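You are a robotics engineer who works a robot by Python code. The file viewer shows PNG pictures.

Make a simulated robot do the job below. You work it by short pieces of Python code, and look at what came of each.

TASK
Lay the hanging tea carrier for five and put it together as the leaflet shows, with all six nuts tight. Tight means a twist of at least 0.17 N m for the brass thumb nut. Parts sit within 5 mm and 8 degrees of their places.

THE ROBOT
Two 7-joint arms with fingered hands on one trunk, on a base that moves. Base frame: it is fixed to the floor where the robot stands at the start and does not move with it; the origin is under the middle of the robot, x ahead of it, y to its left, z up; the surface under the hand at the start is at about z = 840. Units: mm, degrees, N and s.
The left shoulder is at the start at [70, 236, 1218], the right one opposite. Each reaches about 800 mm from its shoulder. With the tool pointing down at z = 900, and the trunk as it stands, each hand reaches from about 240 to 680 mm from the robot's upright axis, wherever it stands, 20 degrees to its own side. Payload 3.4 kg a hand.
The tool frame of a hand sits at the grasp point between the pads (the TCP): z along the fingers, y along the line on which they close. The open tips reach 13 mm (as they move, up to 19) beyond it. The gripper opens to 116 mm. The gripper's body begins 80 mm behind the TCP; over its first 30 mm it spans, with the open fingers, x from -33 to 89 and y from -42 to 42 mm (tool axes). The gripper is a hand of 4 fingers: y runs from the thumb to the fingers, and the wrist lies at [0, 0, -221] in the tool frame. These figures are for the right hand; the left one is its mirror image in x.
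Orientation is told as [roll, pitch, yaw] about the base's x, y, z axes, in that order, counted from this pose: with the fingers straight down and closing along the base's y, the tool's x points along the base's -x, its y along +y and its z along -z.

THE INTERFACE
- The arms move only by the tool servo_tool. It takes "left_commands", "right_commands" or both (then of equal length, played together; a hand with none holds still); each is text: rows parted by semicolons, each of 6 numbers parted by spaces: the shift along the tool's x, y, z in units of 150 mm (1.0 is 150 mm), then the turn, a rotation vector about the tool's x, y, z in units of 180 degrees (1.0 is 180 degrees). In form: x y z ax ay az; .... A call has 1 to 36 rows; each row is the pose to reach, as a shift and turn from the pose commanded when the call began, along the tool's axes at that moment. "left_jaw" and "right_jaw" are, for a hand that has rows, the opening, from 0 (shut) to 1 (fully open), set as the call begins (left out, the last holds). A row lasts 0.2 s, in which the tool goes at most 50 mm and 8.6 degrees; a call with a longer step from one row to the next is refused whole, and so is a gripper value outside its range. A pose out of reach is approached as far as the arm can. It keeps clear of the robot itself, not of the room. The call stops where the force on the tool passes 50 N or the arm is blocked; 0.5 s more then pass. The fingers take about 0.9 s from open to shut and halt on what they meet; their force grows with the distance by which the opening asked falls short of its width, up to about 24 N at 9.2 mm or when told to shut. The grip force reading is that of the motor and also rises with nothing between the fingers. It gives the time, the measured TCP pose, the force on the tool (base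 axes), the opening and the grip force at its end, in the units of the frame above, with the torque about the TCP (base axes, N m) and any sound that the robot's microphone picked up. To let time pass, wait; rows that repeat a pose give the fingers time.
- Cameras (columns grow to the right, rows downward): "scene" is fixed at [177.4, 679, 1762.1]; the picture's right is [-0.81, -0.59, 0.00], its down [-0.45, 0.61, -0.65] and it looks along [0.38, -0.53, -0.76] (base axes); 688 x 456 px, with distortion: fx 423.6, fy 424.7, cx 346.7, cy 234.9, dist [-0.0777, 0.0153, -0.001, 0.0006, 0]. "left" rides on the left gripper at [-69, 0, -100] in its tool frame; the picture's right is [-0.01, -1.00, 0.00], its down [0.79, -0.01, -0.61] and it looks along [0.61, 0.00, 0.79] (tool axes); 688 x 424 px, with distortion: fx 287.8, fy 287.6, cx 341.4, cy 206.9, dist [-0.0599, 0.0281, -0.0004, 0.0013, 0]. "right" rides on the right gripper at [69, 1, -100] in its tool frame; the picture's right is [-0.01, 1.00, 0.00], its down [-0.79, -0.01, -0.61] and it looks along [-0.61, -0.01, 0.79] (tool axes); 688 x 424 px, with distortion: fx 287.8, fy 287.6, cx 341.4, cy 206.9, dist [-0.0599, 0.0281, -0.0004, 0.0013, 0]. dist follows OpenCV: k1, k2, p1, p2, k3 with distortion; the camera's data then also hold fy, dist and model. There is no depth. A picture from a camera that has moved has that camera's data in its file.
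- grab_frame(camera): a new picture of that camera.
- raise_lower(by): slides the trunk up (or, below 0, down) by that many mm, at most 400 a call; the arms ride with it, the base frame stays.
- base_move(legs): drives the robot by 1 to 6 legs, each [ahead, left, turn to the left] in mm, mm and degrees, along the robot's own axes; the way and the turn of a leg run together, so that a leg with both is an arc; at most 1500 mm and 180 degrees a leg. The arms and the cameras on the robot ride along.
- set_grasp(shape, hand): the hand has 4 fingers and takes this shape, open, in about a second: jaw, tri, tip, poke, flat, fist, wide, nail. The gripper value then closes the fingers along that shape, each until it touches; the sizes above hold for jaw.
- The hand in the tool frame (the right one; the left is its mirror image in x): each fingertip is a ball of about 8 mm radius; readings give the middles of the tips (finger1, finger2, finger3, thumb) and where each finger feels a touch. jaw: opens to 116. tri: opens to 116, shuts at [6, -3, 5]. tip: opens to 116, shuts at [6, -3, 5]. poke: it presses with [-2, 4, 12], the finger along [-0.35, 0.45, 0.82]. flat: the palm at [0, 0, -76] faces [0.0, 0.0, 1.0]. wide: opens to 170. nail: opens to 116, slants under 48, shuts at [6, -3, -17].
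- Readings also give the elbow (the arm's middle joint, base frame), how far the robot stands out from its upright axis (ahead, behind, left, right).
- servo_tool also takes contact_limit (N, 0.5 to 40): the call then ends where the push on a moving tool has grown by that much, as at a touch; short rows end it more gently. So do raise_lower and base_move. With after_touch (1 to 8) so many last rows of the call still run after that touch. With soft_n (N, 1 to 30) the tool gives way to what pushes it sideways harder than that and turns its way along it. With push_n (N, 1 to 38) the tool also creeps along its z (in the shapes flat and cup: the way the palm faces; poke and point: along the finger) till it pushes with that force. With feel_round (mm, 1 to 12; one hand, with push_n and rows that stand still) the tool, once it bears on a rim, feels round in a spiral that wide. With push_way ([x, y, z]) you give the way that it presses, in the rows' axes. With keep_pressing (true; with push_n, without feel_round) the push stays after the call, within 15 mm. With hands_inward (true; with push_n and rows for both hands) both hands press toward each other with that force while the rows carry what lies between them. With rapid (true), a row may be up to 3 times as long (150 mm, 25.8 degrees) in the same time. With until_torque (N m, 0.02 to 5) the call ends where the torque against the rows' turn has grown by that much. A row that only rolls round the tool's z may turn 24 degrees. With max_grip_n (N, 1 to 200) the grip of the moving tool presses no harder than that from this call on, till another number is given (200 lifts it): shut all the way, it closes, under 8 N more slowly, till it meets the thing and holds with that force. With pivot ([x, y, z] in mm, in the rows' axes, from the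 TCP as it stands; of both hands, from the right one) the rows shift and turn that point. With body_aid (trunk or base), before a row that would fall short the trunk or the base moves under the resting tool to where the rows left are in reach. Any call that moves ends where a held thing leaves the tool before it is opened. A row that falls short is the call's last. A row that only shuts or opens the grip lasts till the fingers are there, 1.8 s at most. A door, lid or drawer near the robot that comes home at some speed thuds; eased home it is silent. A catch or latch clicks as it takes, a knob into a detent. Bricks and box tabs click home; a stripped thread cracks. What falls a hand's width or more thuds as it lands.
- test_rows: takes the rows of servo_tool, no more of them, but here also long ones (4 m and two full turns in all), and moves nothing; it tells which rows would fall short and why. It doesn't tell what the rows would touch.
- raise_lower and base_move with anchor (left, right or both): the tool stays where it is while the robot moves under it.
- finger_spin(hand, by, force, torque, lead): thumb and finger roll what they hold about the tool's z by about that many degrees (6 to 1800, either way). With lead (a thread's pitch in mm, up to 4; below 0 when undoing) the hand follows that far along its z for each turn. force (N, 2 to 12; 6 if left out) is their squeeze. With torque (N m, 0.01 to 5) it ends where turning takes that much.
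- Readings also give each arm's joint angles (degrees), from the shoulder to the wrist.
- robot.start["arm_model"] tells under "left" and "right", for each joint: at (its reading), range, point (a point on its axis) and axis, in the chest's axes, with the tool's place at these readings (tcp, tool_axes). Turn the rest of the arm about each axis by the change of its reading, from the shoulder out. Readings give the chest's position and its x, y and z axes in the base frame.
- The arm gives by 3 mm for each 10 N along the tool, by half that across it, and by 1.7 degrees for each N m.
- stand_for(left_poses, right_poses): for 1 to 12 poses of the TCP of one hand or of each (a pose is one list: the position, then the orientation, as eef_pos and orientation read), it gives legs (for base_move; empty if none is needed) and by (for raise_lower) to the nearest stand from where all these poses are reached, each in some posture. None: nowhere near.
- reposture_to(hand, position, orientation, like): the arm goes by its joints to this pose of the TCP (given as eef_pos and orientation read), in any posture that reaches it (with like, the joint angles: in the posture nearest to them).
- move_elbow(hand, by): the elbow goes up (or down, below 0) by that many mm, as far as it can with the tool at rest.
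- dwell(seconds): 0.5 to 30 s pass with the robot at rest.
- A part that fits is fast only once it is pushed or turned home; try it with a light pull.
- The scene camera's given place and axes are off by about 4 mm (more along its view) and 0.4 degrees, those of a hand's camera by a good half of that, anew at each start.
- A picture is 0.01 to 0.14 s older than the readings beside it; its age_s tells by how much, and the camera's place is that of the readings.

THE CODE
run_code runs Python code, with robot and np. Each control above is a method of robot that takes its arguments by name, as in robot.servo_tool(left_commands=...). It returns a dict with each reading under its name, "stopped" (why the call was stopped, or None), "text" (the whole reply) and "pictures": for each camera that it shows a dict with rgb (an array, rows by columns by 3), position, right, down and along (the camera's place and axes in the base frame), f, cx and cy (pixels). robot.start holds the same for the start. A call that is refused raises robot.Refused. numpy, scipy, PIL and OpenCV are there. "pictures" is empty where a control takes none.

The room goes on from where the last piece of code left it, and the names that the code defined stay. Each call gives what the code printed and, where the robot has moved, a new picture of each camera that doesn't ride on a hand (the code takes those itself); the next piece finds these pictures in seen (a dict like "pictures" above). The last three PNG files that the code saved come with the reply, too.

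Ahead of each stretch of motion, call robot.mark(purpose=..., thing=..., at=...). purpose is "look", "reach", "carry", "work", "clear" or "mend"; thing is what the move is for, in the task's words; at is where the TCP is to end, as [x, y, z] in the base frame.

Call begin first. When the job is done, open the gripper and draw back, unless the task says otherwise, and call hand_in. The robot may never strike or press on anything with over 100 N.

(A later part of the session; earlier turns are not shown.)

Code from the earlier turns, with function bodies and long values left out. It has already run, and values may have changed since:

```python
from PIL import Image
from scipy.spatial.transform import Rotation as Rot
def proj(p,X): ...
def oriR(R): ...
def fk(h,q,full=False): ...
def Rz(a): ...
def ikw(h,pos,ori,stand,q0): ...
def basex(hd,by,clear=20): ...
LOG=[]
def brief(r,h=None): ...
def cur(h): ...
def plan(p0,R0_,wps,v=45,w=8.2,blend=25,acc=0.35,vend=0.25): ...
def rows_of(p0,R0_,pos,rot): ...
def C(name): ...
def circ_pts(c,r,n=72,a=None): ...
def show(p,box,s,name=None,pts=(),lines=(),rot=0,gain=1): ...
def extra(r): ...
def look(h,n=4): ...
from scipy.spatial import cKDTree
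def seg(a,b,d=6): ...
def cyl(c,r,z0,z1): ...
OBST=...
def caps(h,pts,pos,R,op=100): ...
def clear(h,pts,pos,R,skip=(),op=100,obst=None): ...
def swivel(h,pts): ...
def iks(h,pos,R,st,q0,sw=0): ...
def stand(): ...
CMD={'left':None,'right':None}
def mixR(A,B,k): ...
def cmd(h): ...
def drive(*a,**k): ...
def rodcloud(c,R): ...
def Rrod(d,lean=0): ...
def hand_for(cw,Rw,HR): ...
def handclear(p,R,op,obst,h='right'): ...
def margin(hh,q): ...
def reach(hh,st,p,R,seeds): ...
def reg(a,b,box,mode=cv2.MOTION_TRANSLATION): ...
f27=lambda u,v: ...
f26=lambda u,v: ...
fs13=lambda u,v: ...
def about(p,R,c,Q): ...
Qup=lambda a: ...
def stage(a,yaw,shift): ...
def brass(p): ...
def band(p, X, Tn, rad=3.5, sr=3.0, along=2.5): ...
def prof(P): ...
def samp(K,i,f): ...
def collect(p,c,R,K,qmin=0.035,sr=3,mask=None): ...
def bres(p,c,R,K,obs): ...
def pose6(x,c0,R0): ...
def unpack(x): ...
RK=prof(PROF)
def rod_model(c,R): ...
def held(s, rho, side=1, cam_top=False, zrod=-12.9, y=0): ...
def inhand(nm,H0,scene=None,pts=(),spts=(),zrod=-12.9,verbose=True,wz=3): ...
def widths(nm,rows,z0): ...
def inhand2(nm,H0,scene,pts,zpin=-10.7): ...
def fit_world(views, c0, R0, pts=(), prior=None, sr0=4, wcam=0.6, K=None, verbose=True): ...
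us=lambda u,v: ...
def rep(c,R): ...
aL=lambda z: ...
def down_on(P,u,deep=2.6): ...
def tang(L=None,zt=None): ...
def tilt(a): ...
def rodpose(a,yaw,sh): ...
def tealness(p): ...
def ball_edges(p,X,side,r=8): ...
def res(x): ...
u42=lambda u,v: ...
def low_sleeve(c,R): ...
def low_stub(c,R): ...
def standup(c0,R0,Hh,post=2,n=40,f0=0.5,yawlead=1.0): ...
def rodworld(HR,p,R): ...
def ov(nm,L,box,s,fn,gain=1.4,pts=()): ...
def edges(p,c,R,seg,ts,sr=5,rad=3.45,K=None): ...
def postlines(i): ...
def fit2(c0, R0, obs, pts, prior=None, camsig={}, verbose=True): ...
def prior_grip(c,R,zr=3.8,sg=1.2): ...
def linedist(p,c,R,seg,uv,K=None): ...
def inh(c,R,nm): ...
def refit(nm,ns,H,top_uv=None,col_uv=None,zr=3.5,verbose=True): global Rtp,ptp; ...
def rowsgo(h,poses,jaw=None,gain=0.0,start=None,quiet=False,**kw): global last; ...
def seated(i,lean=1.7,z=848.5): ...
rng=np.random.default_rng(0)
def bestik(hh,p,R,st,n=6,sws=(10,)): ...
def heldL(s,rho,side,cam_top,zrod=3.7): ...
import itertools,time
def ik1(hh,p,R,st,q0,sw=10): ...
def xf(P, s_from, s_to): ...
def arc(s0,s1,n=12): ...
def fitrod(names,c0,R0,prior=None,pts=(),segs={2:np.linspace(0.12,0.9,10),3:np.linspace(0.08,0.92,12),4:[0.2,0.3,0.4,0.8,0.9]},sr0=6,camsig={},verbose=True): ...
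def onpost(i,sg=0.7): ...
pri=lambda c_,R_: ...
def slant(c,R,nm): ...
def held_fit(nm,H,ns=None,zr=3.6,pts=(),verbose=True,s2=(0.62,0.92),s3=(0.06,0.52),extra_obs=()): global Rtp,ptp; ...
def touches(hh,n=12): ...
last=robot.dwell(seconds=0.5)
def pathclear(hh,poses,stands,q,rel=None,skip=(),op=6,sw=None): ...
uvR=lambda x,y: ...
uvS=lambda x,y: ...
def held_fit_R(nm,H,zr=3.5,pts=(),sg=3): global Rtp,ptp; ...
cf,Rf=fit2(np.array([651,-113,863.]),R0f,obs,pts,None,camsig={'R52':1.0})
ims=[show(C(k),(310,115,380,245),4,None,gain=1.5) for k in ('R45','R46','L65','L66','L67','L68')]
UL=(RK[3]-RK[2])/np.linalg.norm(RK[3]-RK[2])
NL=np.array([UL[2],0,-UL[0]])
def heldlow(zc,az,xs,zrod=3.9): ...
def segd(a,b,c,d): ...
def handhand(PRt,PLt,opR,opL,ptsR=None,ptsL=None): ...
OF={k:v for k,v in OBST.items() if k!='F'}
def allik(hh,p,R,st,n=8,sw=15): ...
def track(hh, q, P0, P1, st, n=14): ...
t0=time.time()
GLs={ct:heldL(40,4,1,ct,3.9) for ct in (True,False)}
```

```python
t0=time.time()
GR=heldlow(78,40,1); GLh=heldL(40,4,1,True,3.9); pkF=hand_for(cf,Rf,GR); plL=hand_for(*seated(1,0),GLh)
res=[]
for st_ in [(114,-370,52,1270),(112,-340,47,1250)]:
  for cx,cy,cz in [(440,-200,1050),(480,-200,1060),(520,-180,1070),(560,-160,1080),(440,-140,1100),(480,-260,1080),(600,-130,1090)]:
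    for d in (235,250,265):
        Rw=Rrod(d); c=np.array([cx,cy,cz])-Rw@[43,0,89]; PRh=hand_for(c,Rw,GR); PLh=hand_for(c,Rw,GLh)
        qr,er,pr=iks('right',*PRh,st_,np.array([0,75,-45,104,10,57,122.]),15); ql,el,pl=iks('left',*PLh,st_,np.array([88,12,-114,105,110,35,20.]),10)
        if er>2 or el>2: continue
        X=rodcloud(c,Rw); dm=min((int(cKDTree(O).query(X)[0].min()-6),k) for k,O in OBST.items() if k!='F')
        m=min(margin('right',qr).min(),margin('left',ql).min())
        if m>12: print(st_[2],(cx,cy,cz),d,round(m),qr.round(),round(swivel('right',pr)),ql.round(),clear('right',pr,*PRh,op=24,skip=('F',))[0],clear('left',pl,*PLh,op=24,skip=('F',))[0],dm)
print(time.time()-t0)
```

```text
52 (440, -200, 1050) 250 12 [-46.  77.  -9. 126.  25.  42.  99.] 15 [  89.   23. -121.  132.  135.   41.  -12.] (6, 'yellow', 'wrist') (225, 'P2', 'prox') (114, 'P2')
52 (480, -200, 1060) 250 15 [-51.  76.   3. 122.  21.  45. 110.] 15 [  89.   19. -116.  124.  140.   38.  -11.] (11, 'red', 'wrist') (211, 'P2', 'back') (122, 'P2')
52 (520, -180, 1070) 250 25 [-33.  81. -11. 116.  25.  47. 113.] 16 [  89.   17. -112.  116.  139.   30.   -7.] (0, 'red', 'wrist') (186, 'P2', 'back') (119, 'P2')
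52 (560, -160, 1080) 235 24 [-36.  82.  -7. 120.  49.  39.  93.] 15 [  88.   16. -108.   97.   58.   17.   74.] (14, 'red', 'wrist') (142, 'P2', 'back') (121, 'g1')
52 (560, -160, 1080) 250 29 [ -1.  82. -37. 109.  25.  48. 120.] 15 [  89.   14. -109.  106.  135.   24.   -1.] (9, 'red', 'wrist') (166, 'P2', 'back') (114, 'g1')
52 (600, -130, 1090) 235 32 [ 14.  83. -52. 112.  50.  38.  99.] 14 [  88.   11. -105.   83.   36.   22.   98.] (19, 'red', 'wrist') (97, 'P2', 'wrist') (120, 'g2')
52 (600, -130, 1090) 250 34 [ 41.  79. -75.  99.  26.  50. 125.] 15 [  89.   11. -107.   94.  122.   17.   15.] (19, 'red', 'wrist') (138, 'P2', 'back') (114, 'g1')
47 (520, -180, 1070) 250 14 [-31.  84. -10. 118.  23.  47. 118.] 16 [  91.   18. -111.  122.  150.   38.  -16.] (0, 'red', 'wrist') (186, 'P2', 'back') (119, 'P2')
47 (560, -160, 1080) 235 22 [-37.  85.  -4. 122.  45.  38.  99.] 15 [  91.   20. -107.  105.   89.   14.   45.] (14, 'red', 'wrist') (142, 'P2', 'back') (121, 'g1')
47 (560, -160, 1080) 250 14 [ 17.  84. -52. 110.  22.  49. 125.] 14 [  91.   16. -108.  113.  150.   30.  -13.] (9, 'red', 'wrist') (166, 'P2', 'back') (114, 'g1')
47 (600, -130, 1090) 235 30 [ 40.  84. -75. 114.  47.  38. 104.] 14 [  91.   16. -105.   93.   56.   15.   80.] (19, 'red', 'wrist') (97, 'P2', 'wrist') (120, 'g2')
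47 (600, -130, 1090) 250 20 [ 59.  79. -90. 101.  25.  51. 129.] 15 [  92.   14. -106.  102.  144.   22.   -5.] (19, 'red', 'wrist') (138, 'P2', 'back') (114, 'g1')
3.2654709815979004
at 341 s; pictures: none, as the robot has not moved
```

```python
print(OBST['yellow'].min(0),OBST['yellow'].max(0))
for st_ in [(105,-300,38,1300),(108,-240,28,1320)]:
  qpl,e,pl=iks('left',*plL,st_,np.array([70,40,-121,102,141,73,-4.]),10); print('place',qpl.round(),e)
  for cx,cy,cz in [(500,-170,1040),(520,-150,1060),(550,-160,1060),(480,-200,1060),(560,-200,1070)]:
    for d in (215,230,245):
        Rw=Rrod(d); c=np.array([cx,cy,cz])-Rw@[43,0,89]; PRh=hand_for(c,Rw,GR); PLh=hand_for(c,Rw,GLh)
        qr,er,pr=iks('right',*PRh,st_,np.array([0,75,-45,104,30,50,110.]),15); ql,el,pl=iks('left',*PLh,st_,np.array([88,12,-114,105,110,35,20.]),10)
        if er>2 or el>2: continue
        X=rodcloud(c,Rw); dm=min((int(cKDTree(O).query(X)[0].min()-6),k) for k,O in OBST.items() if k!='F')
        m=min(margin('right',qr).min(),margin('left',ql).min())
        if m>15: print(st_[2],(cx,cy,cz),d,round(m),qr.round(),ql.round(),clear('right',pr,*PRh,op=24,skip=('F',))[0],clear('left',pl,*PLh,op=24,skip=('F',))[0],dm)
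```

```text
[ 440. -550.  842.] [ 560. -460.  975.]
place [  66.   40. -114.   97.  138.   66.   -6.] 0.009476805662223845
38 (500, -170, 1040) 215 22 [ 29.  72. -93. 122.  76.  52.  51.] [  82.   30. -115.  106.   40.   27.   78.] (21, 'yellow', 'wrist') (114, 'P2', 'back') (112, 'P2')
38 (500, -170, 1040) 230 27 [ 17.  74. -73. 115.  47.  43.  82.] [  84.   29. -119.  117.  100.   26.   20.] (15, 'yellow', 'wrist') (139, 'P2', 'back') (104, 'P2')
38 (500, -170, 1040) 245 22 [ 28.  72. -78. 106.  24.  49. 109.] [  84.   22. -122.  122.  133.   46.   -9.] (-2, 'red', 'wrist') (162, 'P2', 'back') (96, 'P2')
38 (520, -150, 1060) 215 21 [  44.   72. -103.  123.   83.   51.   51.] [  83.   30. -111.  103.   31.   28.   90.] (47, 'yellow', 'wrist') (100, 'P2', 'wrist') (106, 'g1')
38 (520, -150, 1060) 230 29 [ 34.  74. -85. 115.  52.  42.  83.] [  84.   31. -115.  114.   92.   21.   30.] (39, 'red', 'wrist') (132, 'P2', 'back') (97, 'g1')
38 (520, -150, 1060) 245 23 [ 41.  71. -87. 105.  27.  48. 111.] [  86.   25. -118.  121.  134.   40.   -8.] (-2, 'red', 'wrist') (154, 'P2', 'back') (90, 'g1')
38 (550, -160, 1060) 215 25 [ 35.  75. -90. 119.  76.  47.  59.] [  83.   24. -110.   95.   31.   29.   92.] (38, 'yellow', 'wrist') (75, 'P2', 'wrist') (114, 'hub')
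38 (550, -160, 1060) 230 33 [ 30.  75. -79. 111.  46.  43.  92.] [  84.   25. -113.  107.   92.   21.   33.] (15, 'red', 'wrist') (123, 'P2', 'back') (114, 'g1')
38 (550, -160, 1060) 245 29 [ 37.  71. -80. 100.  22.  51. 118.] [  85.   20. -116.  114.  135.   38.   -7.] (-10, 'red', 'wrist') (148, 'P2', 'back') (105, 'g1')
38 (480, -200, 1060) 215 15 [-12.  77. -54. 129.  67.  48.  53.] [  85.   30. -116.  114.   55.   22.   64.] (8, 'yellow', 'wrist') (152, 'P2', 'wrist') (138, 'P2')
38 (480, -200, 1060) 230 20 [-20.  78. -37. 123.  40.  42.  85.] [  86.   27. -120.  124.  116.   29.    5.] (3, 'yellow', 'wrist') (179, 'P2', 'back') (130, 'P2')
38 (480, -200, 1060) 245 16 [ -0.  78. -50. 114.  18.  49. 111.] [  87.   18. -122.  128.  140.   53.  -15.] (8, 'yellow', 'wrist') (203, 'P2', 'back') (124, 'P2')
38 (560, -200, 1070) 215 23 [-16.  78. -37. 121.  62.  42.  71.] [  85.   18. -111.   96.   42.   25.   85.] (14, 'yellow', 'wrist') (89, 'P2', 'wrist') (85, 'hub')
38 (560, -200, 1070) 230 32 [ -4.  79. -43. 112.  35.  45. 102.] [  85.   18. -113.  107.  109.   22.   19.] (11, 'yellow', 'wrist') (145, 'P2', 'wrist') (95, 'hub')
38 (560, -200, 1070) 245 21 [ 16.  76. -56. 101.  15.  55. 124.] [  86.   12. -115.  112.  143.   42.  -12.] (0, 'red', 'wrist') (178, 'P2', 'back') (105, 'hub')
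place [  62.   44. -118.  106.  138.   82.   -7.] 0.002243852913983326
28 (500, -170, 1040) 215 28 [ 26.  70. -89. 115.  61.  48.  65.] [  80.   33. -119.  115.   76.   24.   39.] (21, 'yellow', 'wrist') (114, 'P2', 'back') (112, 'P2')
28 (500, -170, 1040) 230 22 [ 24.  69. -79. 108.  32.  46.  96.] [  82.   28. -125.  122.  119.   40.   -2.] (15, 'yellow', 'wrist') (139, 'P2', 'back') (104, 'P2')
28 (500, -170, 1040) 245 19 [ 36.  66. -85.  98.  14.  56. 116.] [  83.   16. -128.  125.  138.   65.  -14.] (-2, 'red', 'wrist') (162, 'P2', 'back') (96, 'P2')
28 (520, -150, 1060) 215 27 [  44.   69. -103.  117.   69.   47.   63.] [  82.   36. -116.  113.   65.   22.   53.] (47, 'yellow', 'wrist') (99, 'P2', 'wrist') (106, 'g1')
28 (520, -150, 1060) 230 22 [ 40.  69. -92. 108.  39.  45.  95.] [  83.   32. -121.  122.  118.   34.    1.] (39, 'red', 'wrist') (132, 'P2', 'back') (97, 'g1')
28 (520, -150, 1060) 245 19 [ 49.  64. -95.  97.  20.  54. 117.] [  85.   21. -124.  125.  140.   58.  -14.] (-2, 'red', 'wrist') (154, 'P2', 'back') (90, 'g1')
28 (550, -160, 1060) 215 31 [ 35.  70. -90. 113.  61.  44.  73.] [  82.   30. -114.  107.   63.   22.   57.] (38, 'yellow', 'wrist') (75, 'P2', 'wrist') (114, 'hub')
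28 (550, -160, 1060) 230 29 [ 37.  69. -85. 103.  33.  46. 104.] [  83.   27. -118.  115.  119.   32.    4.] (15, 'red', 'wrist') (123, 'P2', 'back') (114, 'g1')
28 (550, -160, 1060) 245 22 [ 48.  64. -92.  91.  17.  59. 122.] [  84.   18. -121.  119.  142.   54.  -13.] (-10, 'red', 'wrist') (148, 'P2', 'back') (105, 'g1')
28 (480, -200, 1060) 215 22 [-12.  74. -51. 122.  49.  44.  71.] [  84.   30. -122.  122.   96.   26.   20.] (8, 'yellow', 'wrist') (152, 'P2', 'wrist') (138, 'P2')
28 (480, -200, 1060) 230 16 [ -6.  74. -50. 115.  24.  45. 100.] [  86.   22. -126.  128.  129.   48.   -9.] (3, 'yellow', 'wrist') (179, 'P2', 'back') (130, 'P2')
28 (480, -200, 1060) 245 15 [ 19.  73. -69. 106.   9.  55. 119.] [  85.    9. -127.  129.  145.   72.  -17.] (8, 'yellow', 'wrist') (203, 'P2', 'back') (124, 'P2')
28 (560, -200, 1070) 215 30 [  4.  75. -56. 114.  47.  42.  86.] [  83.   23. -114.  105.   78.   21.   45.] (14, 'yellow', 'wrist') (89, 'P2', 'wrist') (85, 'hub')
28 (560, -200, 1070) 230 30 [ 18.  74. -63. 104.  23.  49. 113.] [  84.   19. -117.  113.  129.   35.   -2.] (11, 'yellow', 'wrist') (145, 'P2', 'wrist') (95, 'hub')
28 (560, -200, 1070) 245 16 [ 39.  69. -81.  92.  11.  63. 127.] [  85.    9. -120.  115.  148.   58.  -15.] (0, 'red', 'wrist') (178, 'P2', 'back') (105, 'hub')
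at 341 s; pictures: none, as the robot has not moved
```

```python
st=stand(); N1=(104,-295,36,st[3]); S=arc(st,N1,30)
for hh in ('left','right'):
    print(hh,xf(cur(hh),st,N1)[0].round(),pathclear(hh,[xf(cur(hh),st,s) for s in S],S,np.array(last[hh+'_joint angles']))[:1])
print(min(basex(s[2],s[1])-s[0] for s in S))
robot.mark(purpose='mend',thing='fallen carrier arm',at=pkF[0].round().tolist())
drive(*N1[:3])
ns=look('scene'); nr=look('right'); nl=look('left'); print(ns,nr,nl)
M=rod_model(cf,Rf); ov(ns,M,(350,105,440,215),8,'b.png',gain=1.5); ov(nr,M,(0,0,688,424),2,'a.png',gain=1.3)
```

```text
left [ 548.  117. 1219.] ((45, 'P2', 'prox', [571.0, 92.0, 1219.0]),)
right [ 619. -407. 1164.] ((151, 'yellow', 'prox', [487.0, -517.0, 1164.0]),)
2.1566821371464613
leg [  13.83 -312.76] 76.0
t 344.6 stopped None base [104.6, -296.6, 35.0] chest z 1321.8
left [546.9, 116.4, 1218.5] [99.1, -46.6, -82.7] F [-0.3, -0.9, 0.3] T [0.01, 0.03, -0.01] w 0.0 g 16.3 q [84.7, 47.3, -107.5, 115.2, 145.3, 54.1, -15.9]
right [613.9, -410.6, 1163.3] [-58.9, -42.7, 144.6] F [-0.7, 0.0, 0.1] T [-0.03, -0.03, 0.01] w 24.5 g 0.0 q [73.9, 130.0, -96.6, 123.3, -12.1, 44.8, -51.6]
  >> cut short: leg 1
S30 R53 L69
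at 345 s; pictures: scene, b.png, a.png
```

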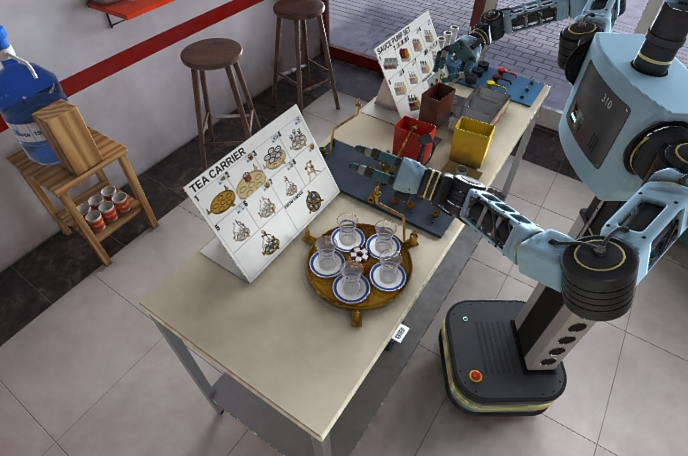

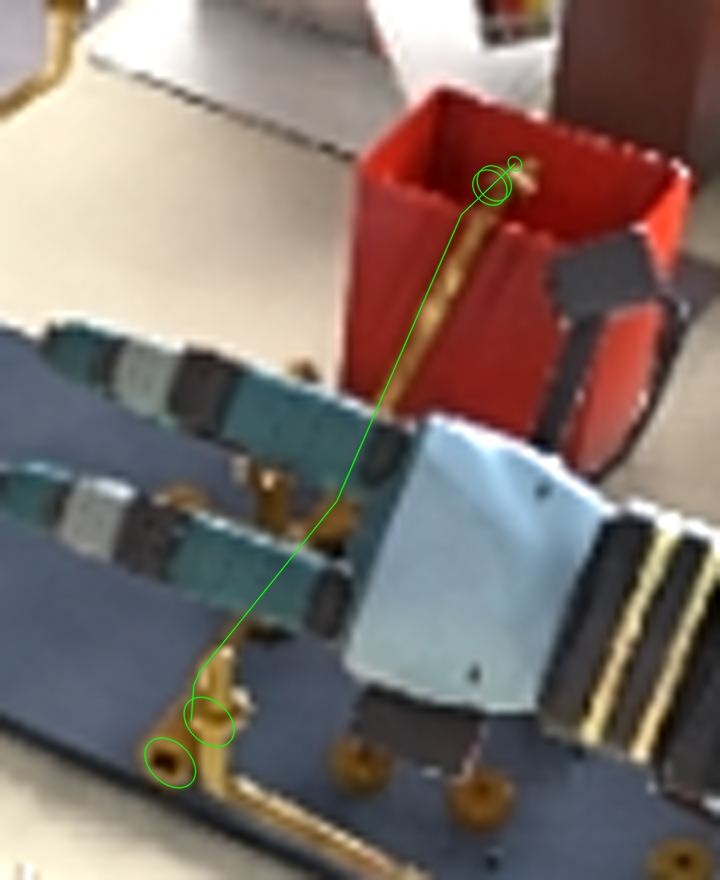

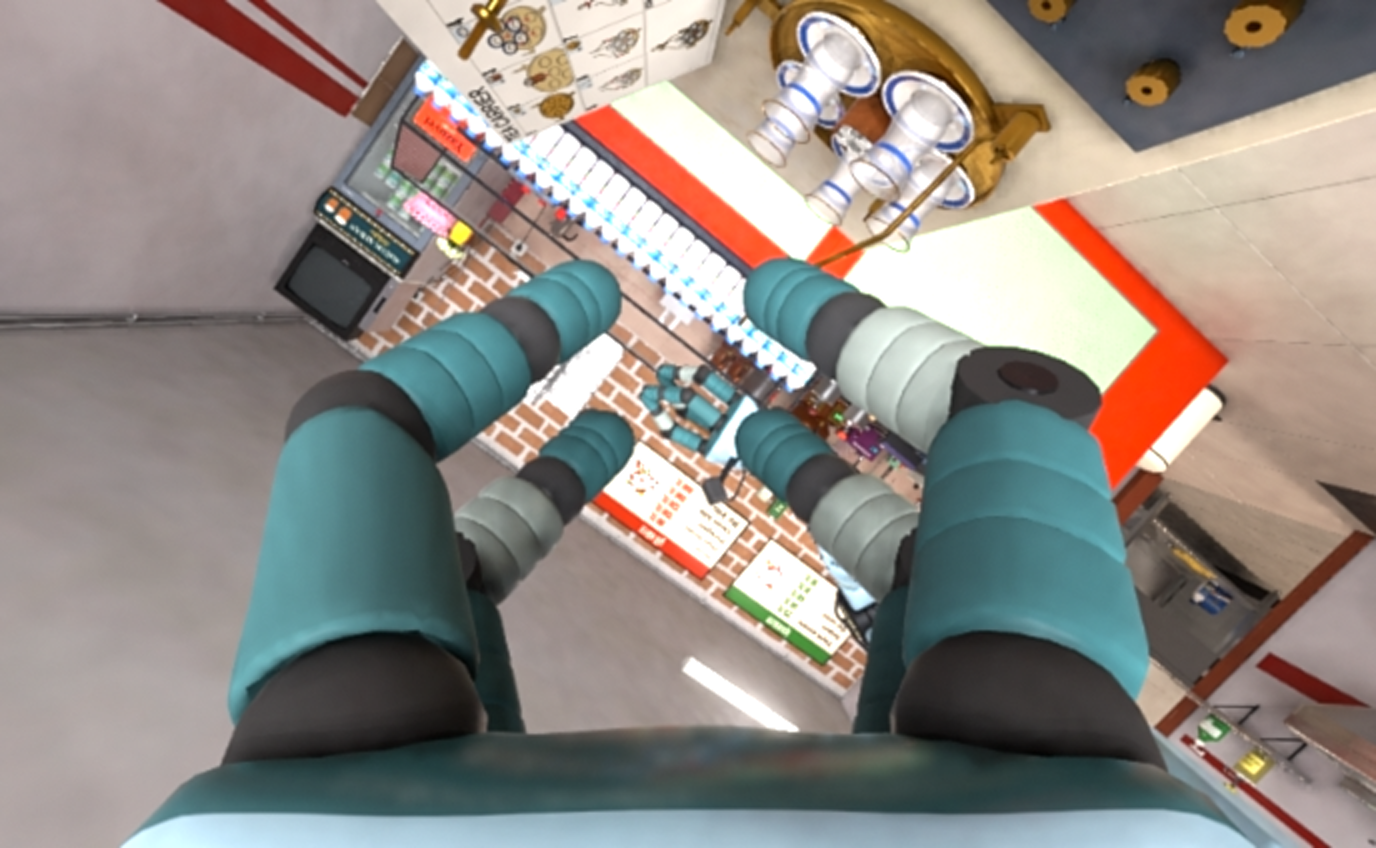

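```python
st=stand()
def fkw(hh,q,st):
    bx,by,hd,cz=st; Rb=Rz(hd); c=np.array([bx,by,cz])+Rb@np.array([3.5,0,0]); p,T_,pts,_=fk(hh,np.array(q,float),True); return c+Rb@p,Rb@T_,c+pts@Rb.T
def jpath(hh,qs,P0,P1,st,n=24):
    # joint-space line through postures qs, as tool poses, bent so that it starts at P0 and ends at P1
    qs=np.array(qs,float); L=np.r_[0,np.cumsum(abs(np.diff(qs,axis=0)).max(1))]; out=[]
    a=fkw(hh,qs[0],st); b=fkw(hh,qs[-1],st)
    for t in np.linspace(0,1,n+1)[1:]:
        q=np.array([np.interp(t*L[-1],L,qs[:,j]) for j in range(7)]); p,R,_=fkw(hh,q,st)
        dp=(1-t)*(P0[0]-a[0])+t*(P1[0]-b[0]); dr=(1-t)*Rot.from_matrix(P0[1]@a[1].T).as_rotvec()+t*Rot.from_matrix(P1[1]@b[1].T).as_rotvec()
        out.append((p+dp,Rot.from_rotvec(dr).as_matrix()@R))
    return out
def follow(hh,q,poses,st,skip=(),op=24,rel=None,every=3,obst=None):
    Q=[np.array(q,float)]; PT_=[]
    for i,P in enumerate(poses):
        q,e,pts=ikw(hh,*P,st,Q[-1]); Q.append(q); PT_.append(pts)
        if every and (i%every==0 or i==len(poses)-1):
            dm=min((int(cKDTree(O).query(P[0]+rel@P[1].T)[0].min()-6),k) for k,O in (obst or OBST).items() if k not in skip) if rel is not None else ''
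            print(i,P[0].round(),q.round(),'e',round(e),'sw',round(swivel(hh,pts)),clear(hh,pts,*P,skip,op,obst)[0],dm)
    return np.array(Q),PT_
pts=[('R52','mid',uvR(1040,835),0.8),('S29','bot',uvS(424,703),0.4),('R52',tuple(RK[3]),uvR(742,684),0.7),('R52',tuple(RK[4]),uvR(358,662),0.7),('R52','col',uvR(298,592),0.6),('R52','tip',uvR(256,538),0.8),('R52',tuple(RK[2]),uvR(962,880),1.2),('S30','col',np.array([350+510/8-.44,105+185/8-.44]),0.6)]
obs=[('S29',2,uvS(x,y),0.5) for x,y in [(520,545),(500,578),(537,517)]]+[('S30',3,np.array([350+x/8-.44,105+y/8-.44]),0.4) for x,y in [(392,402),(435,312),(480,225)]]
cf,Rf=fit2(cf,Rf,obs,pts,None,camsig={'R52':1.0}); OBST['F']=rodcloud(cf,Rf); pkF=hand_for(cf,Rf,GR); print(pkF[0])
preF=(pkF[0]-pkF[1][:,2]*48,pkF[1]); qR=np.array(last['right_joint angles']); qL=np.array(last['left_joint angles'])
qpre,e,_=iks('right',*preF,st,np.array([79,41,-119,105,33,-74,-62.]),18); print(qpre.round(),e)
WR=jpath('right',[qR,qpre],cur('right'),preF,st,16); QR,_=follow('right',qR,WR,st,every=2)
Rho=Rrod(228); cho=np.array([530,-160,1065])-Rho@[43,0,89]; PRh=hand_for(cho,Rho,GR); PLh=hand_for(cho,Rho,GLh)
waitL=(PLh[0]-PLh[1][:,2]*110+[0,0,15],PLh[1]); print(PRh[0],PLh[0],waitL[0])
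pos,rot=plan(*cur('left'),[(np.array([470,10,1205.]),mixR(cur('left')[1],waitL[1],0.55)),waitL],v=30,w=5); QL,_=follow('left',qL,list(zip(pos,rot)),st,every=2)
```

```text
rms 0.67 bot [ 650.9 -115.9  862.4] +- [1.9 1.6 2.3] z_rod [  4.5 -56.9] dir 239.6 +- [0.6 4.7 2.2] cam [-0.2  0.5 -0.5 -0.1 -0.2  0.1  0.1  0.1  0. ]
[ 652.44 -196.62  898.13]
[  83.   33. -126.  109.   31.  -82.  -51.] 0.01373409079751576
0 [ 639. -387. 1152.] [ 75. 124. -99. 123. -10.  36. -51.] e 0 sw 17 (137, 'red', 'prox') 
2 [ 677. -340. 1123.] [  78.  112. -104.  121.   -7.   20.  -50.] e 0 sw 16 (109, 'F', 'dist') 
4 [ 700. -295. 1085.] [  79.   99. -108.  119.   -3.    5.  -48.] e 0 sw 15 (76, 'red', 'prox') 
6 [ 706. -254. 1041.] [  74.   87. -106.  117.    7.  -11.  -51.] e 0 sw 15 (44, 'F', 'cam') 
8 [ 698. -223.  998.] [  74.   76. -108.  115.   14.  -27.  -54.] e 0 sw 13 (23, 'red', 'cam') 
10 [ 678. -203.  961.] [  74.   64. -110.  114.   18.  -44.  -55.] e 0 sw 11 (3, 'hub', 'dist') 
12 [ 654. -194.  936.] [  73.   53. -111.  112.   22.  -60.  -56.] e 0 sw 9 (0, 'hub', 'dist') 
14 [ 630. -195.  929.] [  73.   43. -113.  110.   24.  -78.  -58.] e 0 sw 8 (14, 'hub', 'dist') 
15 [ 620. -197.  933.] [  73.   38. -114.  109.   25.  -86.  -59.] e 0 sw 7 (23, 'hub', 'dist') 
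[ 532.43 -161.04 1053.58] [ 506.92 -179.82 1132.81] [ 429.15 -102.2  1153.01]
0 [ 543.  111. 1218.] [  85.   50. -108.  117.  143.   52.  -15.] e 0 sw 7 (46, 'P2', 'prox') 
2 [ 525.   86. 1215.] [  85.   55. -110.  122.  138.   45.  -12.] e 0 sw 8 (52, 'P2', 'prox') 
4 [ 503.   55. 1211.] [  85.   60. -110.  126.  130.   36.   -6.] e 0 sw 7 (64, 'P2', 'dist') 
6 [ 481.   25. 1207.] [  84.   64. -109.  128.  118.   27.    3.] e 0 sw 7 (79, 'P2', 'dist') 
8 [ 463.   -9. 1196.] [  81.   65. -108.  129.   99.   20.   18.] e 0 sw 6 (100, 'P2', 'dist') 
10 [ 449.  -48. 1178.] [  82.   63. -111.  128.   77.   18.   39.] e 0 sw 7 (117, 'P2', 'dist') 
12 [ 435.  -86. 1161.] [  87.   58. -118.  127.   62.   21.   53.] e 0 sw 11 (131, 'P2', 'prox') 
14 [ 429. -102. 1153.] [  89.   55. -122.  126.   58.   23.   57.] e 0 sw 13 (139, 'P2', 'prox')
at 345 s; pictures: none, as the robot has not moved
```

```python
def go2(WR,WL,jr=None,jl=None,v=45,w=8.2,blend=25,gain=0.25,test=False,**kw):
    global last
    P={hh:plan(*cmd(hh),W,v,w,blend) for hh,W in (('right',WR),('left',WL))}; n=max(len(P[k][0]) for k in P); a={}
    for hh,W in (('right',WR),('left',WL)):
        f=1.0
        while len(P[hh][0])<n and f>0.1:
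            f*=0.97; c_=plan(*cmd(hh),W,v*f,w*f,blend)
            if len(c_[0])>n: break
            P[hh]=c_
        pos,rot=P[hh]; k=n-len(pos); pos=np.vstack([pos]+[pos[-1:]]*k); rot=np.concatenate([rot]+[rot[-1:]]*k); P[hh]=(pos,rot); a[hh+'_commands']=rows_of(*cmd(hh),pos,rot)
    if test: print(n,robot.test_rows(**a)['text'][:300]); return P
    if jr is not None: a['right_jaw']=jr/116
    if jl is not None: a['left_jaw']=jl/116
    last=robot.servo_tool(**a,**kw); LOG.append(last['text']); brief(last); extra(last)
    for hh in P:
        pm,Rm=cur(hh); pc,Rc=P[hh][0][-1],P[hh][1][-1]
        if last['stopped'] or np.linalg.norm(pm-pc)>5: pc,Rc=pm,Rm
        CMD[hh]=(pc+gain*(pm-pc),mixR(Rc,Rm,gain)); print('  err',hh,pm-pc)
    return last
R0r=cur('right')[1]
WR=[(np.array([640,-270,1070.]),mixR(R0r,preF[1],0.55)),(preF[0]-preF[1][:,2]*40+[0,0,15],preF[1]),preF]
WL=[(np.array([470,10,1205.]),mixR(cur('left')[1],waitL[1],0.55)),waitL]
P=go2(WR,WL,test=True,v=35,w=7)
QR,ptR=follow('right',qR,list(zip(*P['right'])),st,every=2); QL,ptL=follow('left',qL,list(zip(*P['left'])),st,every=0)
print([handhand((P['right'][0][i],P['right'][1][i]),(P['left'][0][i],P['left'][1][i]),24,24,ptR[i],ptL[i]) for i in range(0,len(ptR),2)])
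```

```text
13 every row is in reach
left fingertips at the last pose, as now bent (base frame): [[427.0, -112.0, 1170.0], [444.0, -93.0, 1142.0], [440.0, -98.0, 1136.0], [422.0, -117.0, 1164.0]]
right fingertips at the last pose, as now bent (base frame): [[610.0, -217.0, 918.0], [607.0, -179.0, 916.0], [637.0, -
0 [ 616. -401. 1157.] [ 72. 129. -96. 126. -14.  39. -50.] e 0 sw 18 (145, 'red', 'dist') 
2 [ 624. -356. 1127.] [ 58. 123. -86. 136. -22.  13. -39.] e 0 sw 24 (116, 'red', 'dist') 
4 [ 634. -302. 1091.] [  2. 120. -37. 141. -10. -21. -35.] e 0 sw 40 (87, 'red', 'dist') 
6 [ 631. -256. 1052.] [-41. 126.   8. 139.  15. -49. -43.] e 0 sw 39 (78, 'red', 'dist') 
8 [ 609. -222. 1009.] [-65. 146.  30. 131.  33. -68. -37.] e 0 sw 40 (69, 'hub', 'dist') 
10 [ 604. -197.  958.] [-66. 147.  30. 125.  41. -61. -42.] e 53 sw 41 (44, 'hub', 'dist') 
12 [ 620. -197.  933.] [-66. 147.  27. 122.  39. -55. -42.] e 65 sw 45 (23, 'hub', 'dist') 
[(368, 'upper', 'upper'), (368, 'upper', 'upper'), (327, 'dist', 'prox'), (241, 'back', 'dist'), (128, 'wrist', 'dist'), (85, 'wrist', 'dist'), (91, 'wrist', 'dist')]
at 345 s; pictures: scene
```

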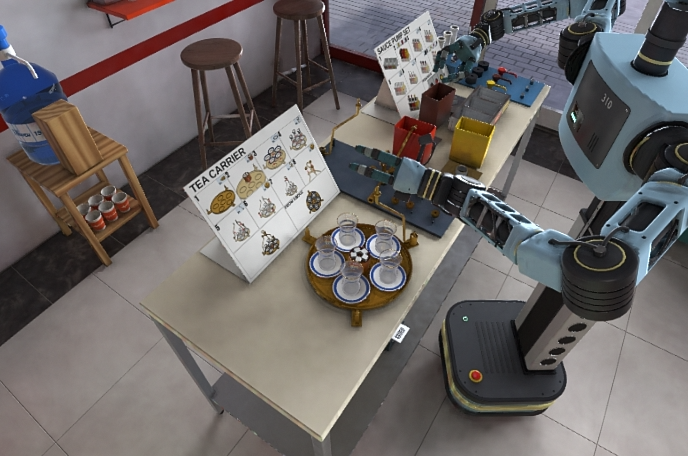

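```python
hi=(preF[0]+[-8,-3,62],preF[1]); qhi,e,_=iks('right',*hi,st,qpre,18); print(qhi.round(),e)
WR=jpath('right',[qR,qhi],cur('right'),hi,st,10)[:-1]+[(hi[0]+[8,0,-8],hi[1]),preF]
P=go2(WR,WL,test=True,v=35,w=7,blend=15)
QR,ptR=follow('right',qR,list(zip(*P['right'])),st,every=2); QL,ptL=follow('left',qL,list(zip(*P['left'])),st,every=0)
print([handhand((P['right'][0][i],P['right'][1][i]),(P['left'][0][i],P['left'][1][i]),24,24,ptR[i],ptL[i])[0] for i in range(0,len(ptR),2)])
```

```text
[  92.   37. -125.  120.   38.  -87.  -53.] 0.0005801965230248011
18 every row is in reach
left fingertips at the last pose, as now bent (base frame): [[427.0, -112.0, 1170.0], [444.0, -93.0, 1142.0], [440.0, -98.0, 1136.0], [422.0, -117.0, 1164.0]]
right fingertips at the last pose, as now bent (base frame): [[610.0, -217.0, 918.0], [607.0, -179.0, 916.0], [637.0, -
0 [ 622. -401. 1161.] [ 74. 128. -98. 124. -12.  41. -51.] e 0 sw 17 (148, 'yellow', 'prox') 
2 [ 658. -356. 1149.] [  77.  118. -101.  124.   -8.   27.  -50.] e 0 sw 15 (132, 'red', 'prox') 
4 [ 690. -300. 1124.] [  80.  105. -106.  123.   -3.    9.  -48.] e 0 sw 13 (101, 'rod2', 'dist') 
6 [ 700. -243. 1085.] [ 72.  90. -99. 122.   8. -11. -51.] e 0 sw 12 (50, 'rod2', 'dist') 
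8 [ 685. -199. 1037.] [  72.   76. -100.  121.   20.  -34.  -58.] e 0 sw 8 (55, 'rod2', 'prox') 
10 [ 658. -183. 1004.] [  73.   63. -101.  121.   24.  -56.  -60.] e 0 sw 5 (48, 'hub', 'dist') 
12 [ 633. -186.  990.] [  74.   53. -104.  120.   27.  -74.  -62.] e 0 sw 3 (51, 'hub', 'dist') 
14 [ 621. -197.  987.] [  74.   45. -106.  118.   27.  -90.  -64.] e 0 sw 2 (53, 'hub', 'dist') 
16 [ 620. -197.  942.] [  70.   40. -110.  111.   23.  -88.  -62.] e 0 sw 3 (25, 'hub', 'dist') 
17 [ 620. -197.  933.] [  69.   39. -110.  110.   23.  -88.  -62.] e 0 sw 3 (23, 'hub', 'dist') 
[368, 368, 345, 301, 256, 183, 108, 48, 35]
at 345 s; pictures: scene
```

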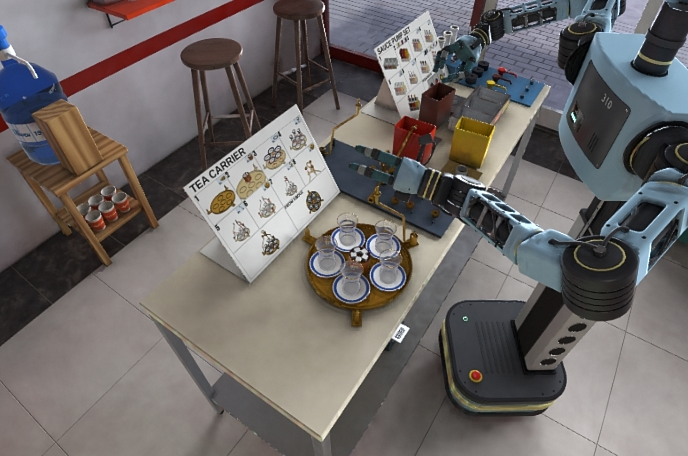

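```python
waitL=(PLh[0]-PLh[1][:,2]*150+[10,10,20],PLh[1]); WL=[(np.array([465,30,1205.]),mixR(cur('left')[1],waitL[1],0.55)),waitL]
P=go2(WR,WL,test=True,v=35,w=7,blend=15); QL,ptL=follow('left',qL,list(zip(*P['left'])),st,every=6)
r=go2(WR,WL,jr=24,jl=24,v=35,w=7,blend=15)
ns=look('scene'); nr=look('right'); nl=look('left'); print(ns,nr,nl)
M=rod_model(cf,Rf); ov(ns,M,(350,105,440,215),8,'b.png',gain=1.5); ov(nr,M,(0,0,688,424),2,'a.png',gain=1.6); ov(nl,M,(0,0,688,424),2,'c.png',gain=1.3)
```

```text
18 every row is in reach
left fingertips at the last pose, as now bent (base frame): [[409.0, -74.0, 1177.0], [426.0, -55.0, 1149.0], [422.0, -60.0, 1143.0], [404.0, -79.0, 1171.0]]
right fingertips at the last pose, as now bent (base frame): [[610.0, -217.0, 918.0], [607.0, -179.0, 916.0], [637.0, -17
0 [ 544.  113. 1218.] [  85.   50. -108.  117.  144.   53.  -15.] e 0 sw 7 (47, 'P2', 'prox') 
6 [ 490.   56. 1209.] [  84.   64. -109.  126.  121.   30.    1.] e 0 sw 7 (67, 'P2', 'dist') 
12 [ 440.  -14. 1184.] [  87.   68. -115.  128.   64.   20.   53.] e 0 sw 10 (106, 'P2', 'dist') 
17 [ 411.  -64. 1160.] [  96.   62. -128.  126.   44.   28.   72.] e 0 sw 16 (134, 'P2', 'prox') 
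t 349.3 stopped None base [104.6, -296.6, 35.0] chest z 1320.1
left [412.4, -62.7, 1159.6] [86.0, -47.4, -132.0] F [-0.2, 0.1, 0.4] T [0.02, -0.01, -0.02] w 24.4 g 0.0 q [95.3, 60.9, -126.8, 125.6, 45.3, 27.2, 71.0]
right [618.5, -195.6, 934.7] [-43.3, 3.6, 94.0] F [-0.5, -0.2, 0.5] T [0.02, -0.01, 0.0] w 24.5 g 0.1 q [57.2, 42.8, -96.4, 110.6, 15.6, -90.4, -69.7]
  err right [-1.04  1.12  1.62]
  err left [ 1.53  1.28 -0.3 ]
S31 R54 L70
at 349 s; pictures: scene, b.png, a.png, c.png
```

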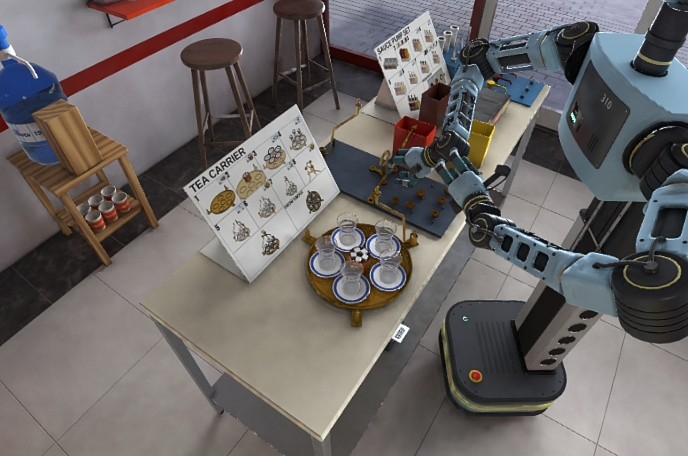

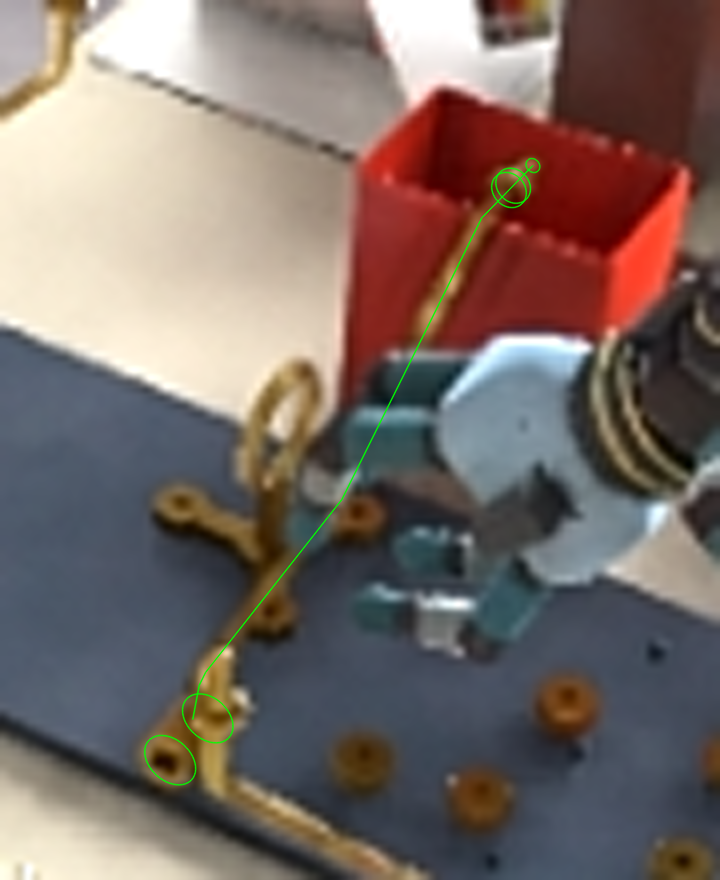

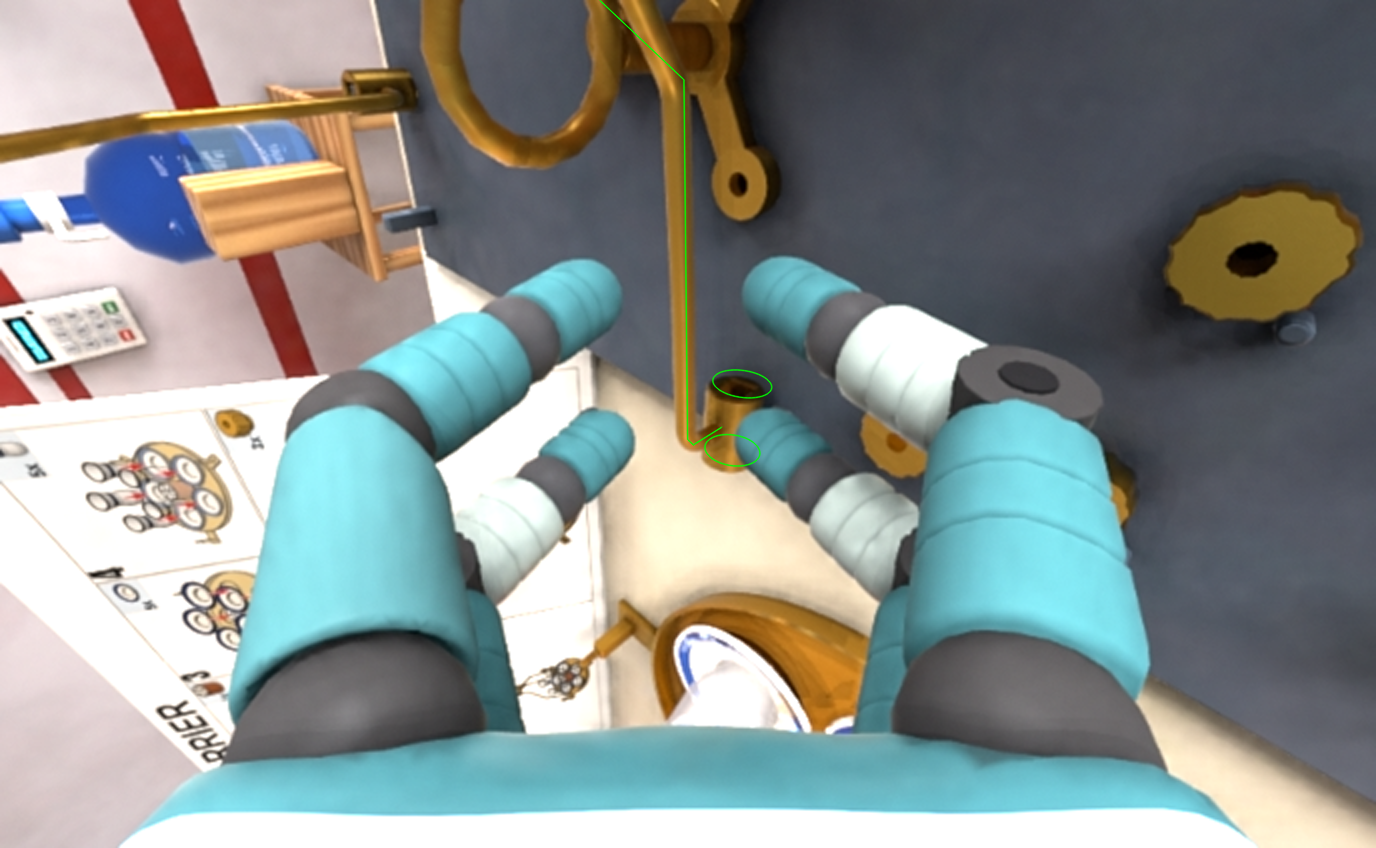

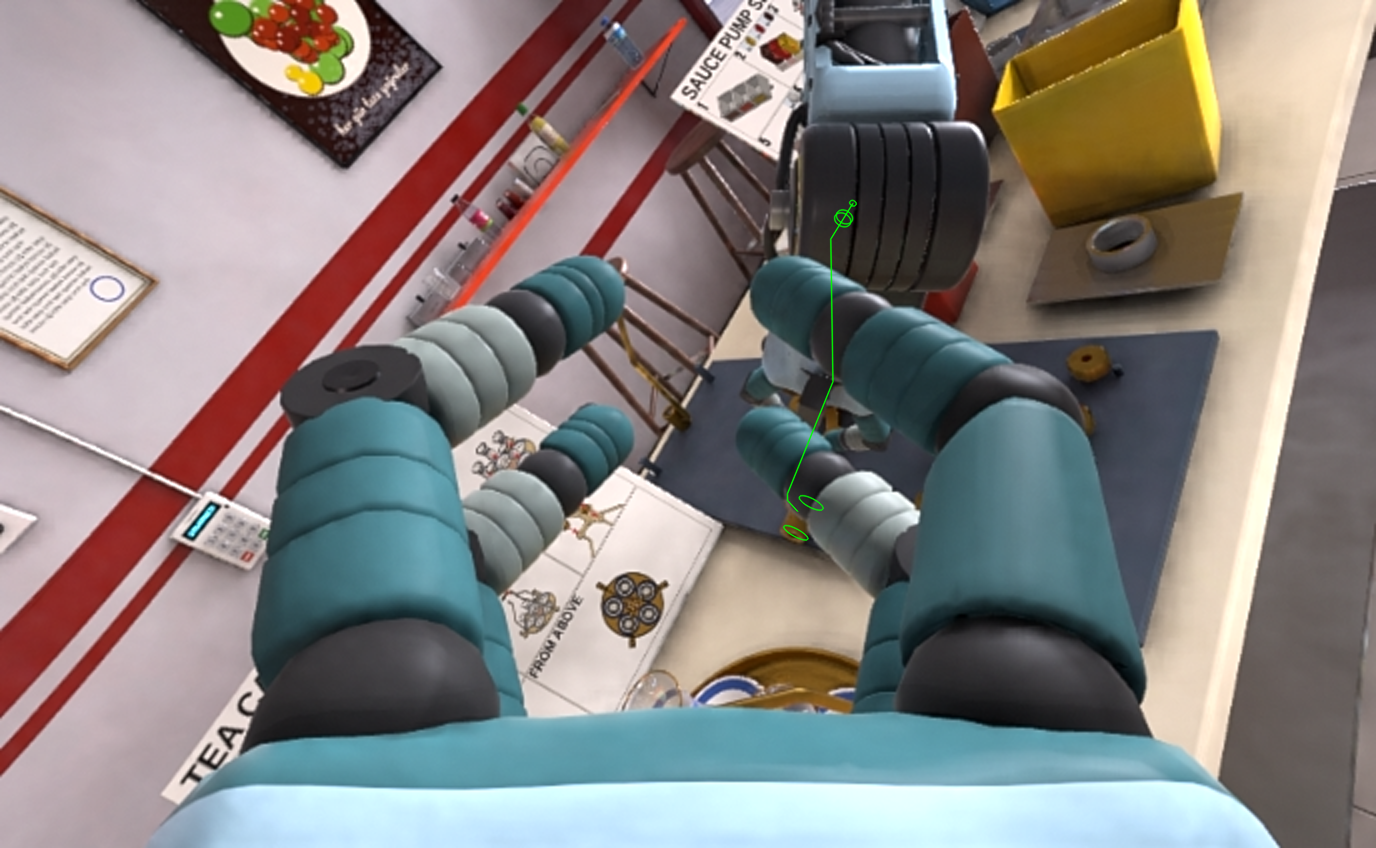

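```python
def rodlines(c,R):
    M=rod_model(c,R); K=M[2]; M[2]=np.vstack([np.linspace(a,b,20) for a,b in zip(K[:-1],K[1:])]); return M
def ov(nm,L,box,s,fn,gain=1.4,pts=()):
    p=C(nm); out=[]
    for l in L:
        l=np.asarray(l); d=l-p['position']; z=d@p['along']; ok=(z>5)&(np.linalg.norm(d,axis=1)<z*1.85)
        if ok.sum()>1: out.append(proj(p,l[ok]))
    return show(p,box,s,fn,gain=gain,lines=out,pts=pts)
p=C('R54'); E=edges(p,cf,Rf,2,np.linspace(0.1,0.88,14),sr=6)+edges(p,cf,Rf,3,[0.03,0.05,0.07,0.09],sr=8)
for e in E: print(e[0],round(e[1],2),((e[2]+e[3])/2).round(1),round(e[4],3),round(e[5]))
a=ov('R54',rodlines(cf,Rf),(290,0,400,120),7,None,gain=2,pts=[e[2] for e in E]+[e[3] for e in E]); b=ov('R54',rodlines(cf,Rf),(310,130,420,250),7,None,gain=2)
Image.fromarray(np.hstack([a,b])).save('a.png')
```

```text
2 0.1 [346.3 206.6] 0.977 28
2 0.16 [347.2 198.6] 0.89 26
2 0.22 [341.6 190.3] 0.992 21
2 0.28 [341.2 181.6] 1.007 22
2 0.34 [341.1 172.6] 0.994 22
2 0.4 [341.1 163.1] 0.99 20
2 0.46 [340.8 153.2] 0.993 20
2 0.52 [340.5 142.8] 0.987 18
2 0.58 [340.3 131.9] 0.98 20
2 0.64 [339.6 120.6] 0.997 20
2 0.7 [339.1 108.6] 0.981 18
2 0.76 [338.8  96.1] 0.979 19
2 0.82 [338.5  83. ] 1.036 20
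2 0.88 [338.1  69.2] 1.06 18
3 0.03 [333.6  34.5] 1.032 20
3 0.05 [331.4  29.7] 1.003 22
3 0.07 [329.2  24.8] 1.013 17
3 0.09 [327.   19.6] 0.996 23
at 349 s; pictures: a.png
```

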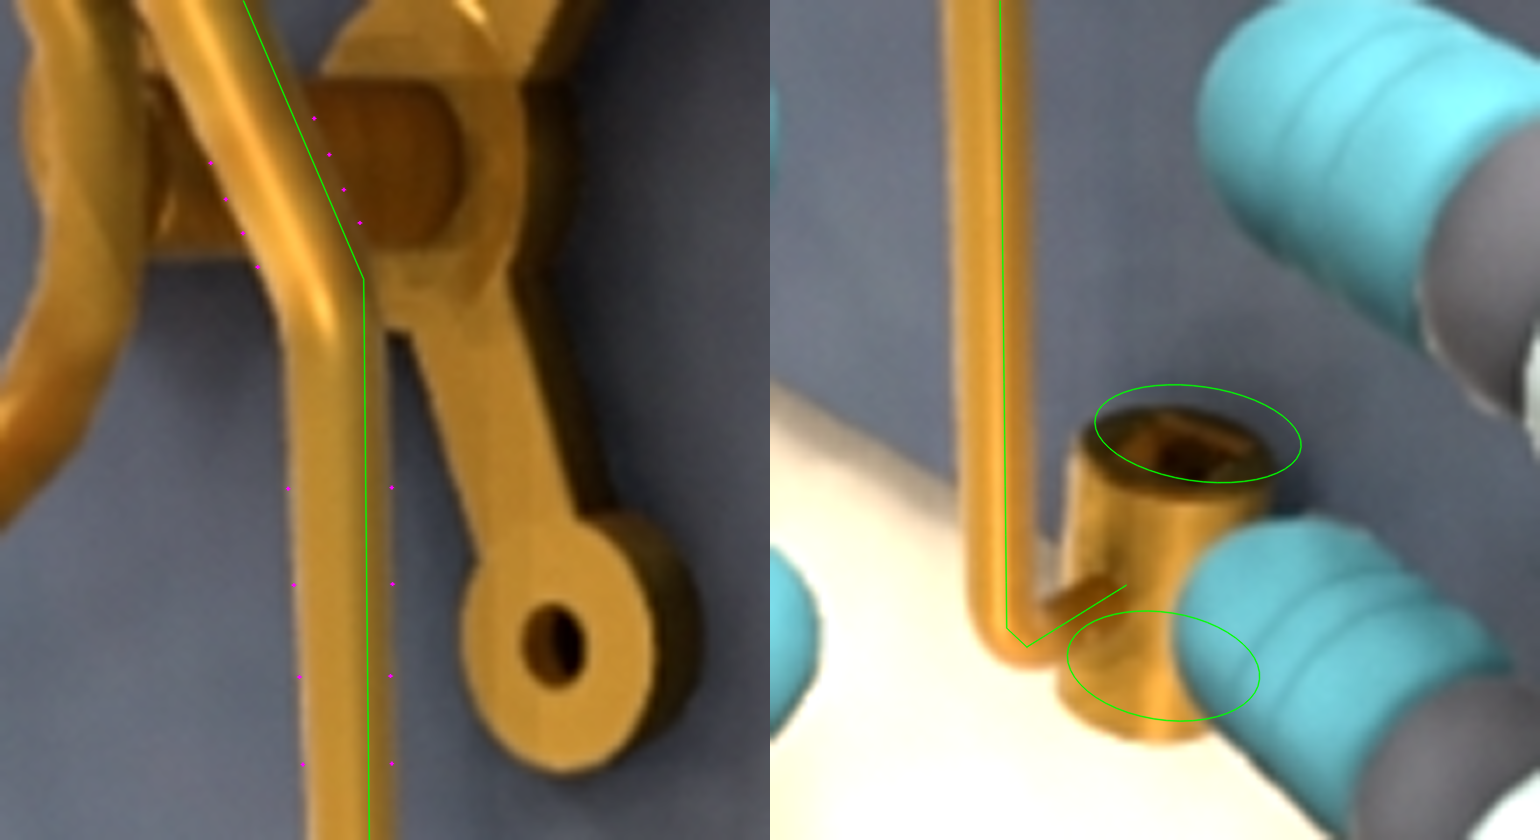

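```python
def lowseg(c,R,nm):
    Hh=inh(c,R,nm); a,b=Hh[0]+Hh[1]@RK[2],Hh[0]+Hh[1]@RK[3]; t=-a[0]/(b[0]-a[0]); n=Hh[1]@NL; y=Hh[1][:,1]
    print('low in tool',[(a+(b-a)*(x-a[0])/(b[0]-a[0])).round(1) for x in (-19,19)],'zc',round(RK[2][2]+t*(RK[3][2]-RK[2][2]),1),'az',round(np.degrees(np.arctan2(-y[2],-n[2])),1))
obsF=obs+[('R54',2,(e[2]+e[3])/2,0.4) for e in E if e[0]==2 and 0.2<e[1]<0.8]+[('R54',3,np.array(u),0.7) for u in [(318.9,-0.4),(328.9,23.1),(324,11.5)]]
obsF+=[('S31',2,np.array([350+x/8-.44,105+y/8-.44]),0.4) for x,y in [(262,597),(240,630)]]
ptsF=pts+[('R54','top',np.array([367.9,194.3]),0.5),('R54','bot',np.array([364.1,228.1]),0.8)]
c3,R3=fit2(cf,Rf,obsF,ptsF,None,camsig={'R52':1.5,'R54':0.3,'S29':0.8,'S30':0.8,'S31':0.8}); lowseg(c3,R3,'R54'); print(fit2.r.fun.round(1))
print([round(e[4],3) for e in edges(p,c3,R3,2,np.linspace(0.25,0.78,8),sr=2)])
print('sleeve low point',(c3+R3@[0,0,15])[2]-10.8)
```

```text
rms 0.58 bot [ 650.2 -114.1  865. ] +- [0.7 0.6 0.7] z_rod [  6.2 -56.8] dir 223.5 +- [0.3 0.9 0.5] cam [-0.1  1.8  0.1 -0.  -0.  -0.1 -0.1 -0.5  0.4  0.4  0.2  0.   0.   0.   0. ]
low in tool [array([-19. ,  -0.3,  50.5]), array([19. , -0.8, 51.3])] zc 78.9 az 36.9
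[ 0.1  1.2 -0.8  1.   0.1  0.1 -0.3 -0.7 -0.2  0.4  0.4  0.5  0.6 -0.1 -0.5 -0.5  0.1  0.   0.1 -0.3  0.4 -1.1  0.   1.1 -1.2 -1.  -0.2  1.6  0.3
  1.3  0.1 -0.2 -0.2  0.5  1.7  0.1  0.5  0.2  0.  -0.1 -0.3 -0.1  1.2  0.1 -0.1 -0.  -0.2 -0.1 -0.6  0.5  0.4  0.2  0.   0.   0.   0.   0.   0.
  0.   0.  -0.1  0.1]
[np.float64(0.976), np.float64(0.995), np.float64(0.968), np.float64(0.983), np.float64(0.98), np.float64(0.967), np.float64(0.969), np.float64(0.97)]
sleeve low point 852.9210349364417
at 349 s; pictures: none, as the robot has not moved
```

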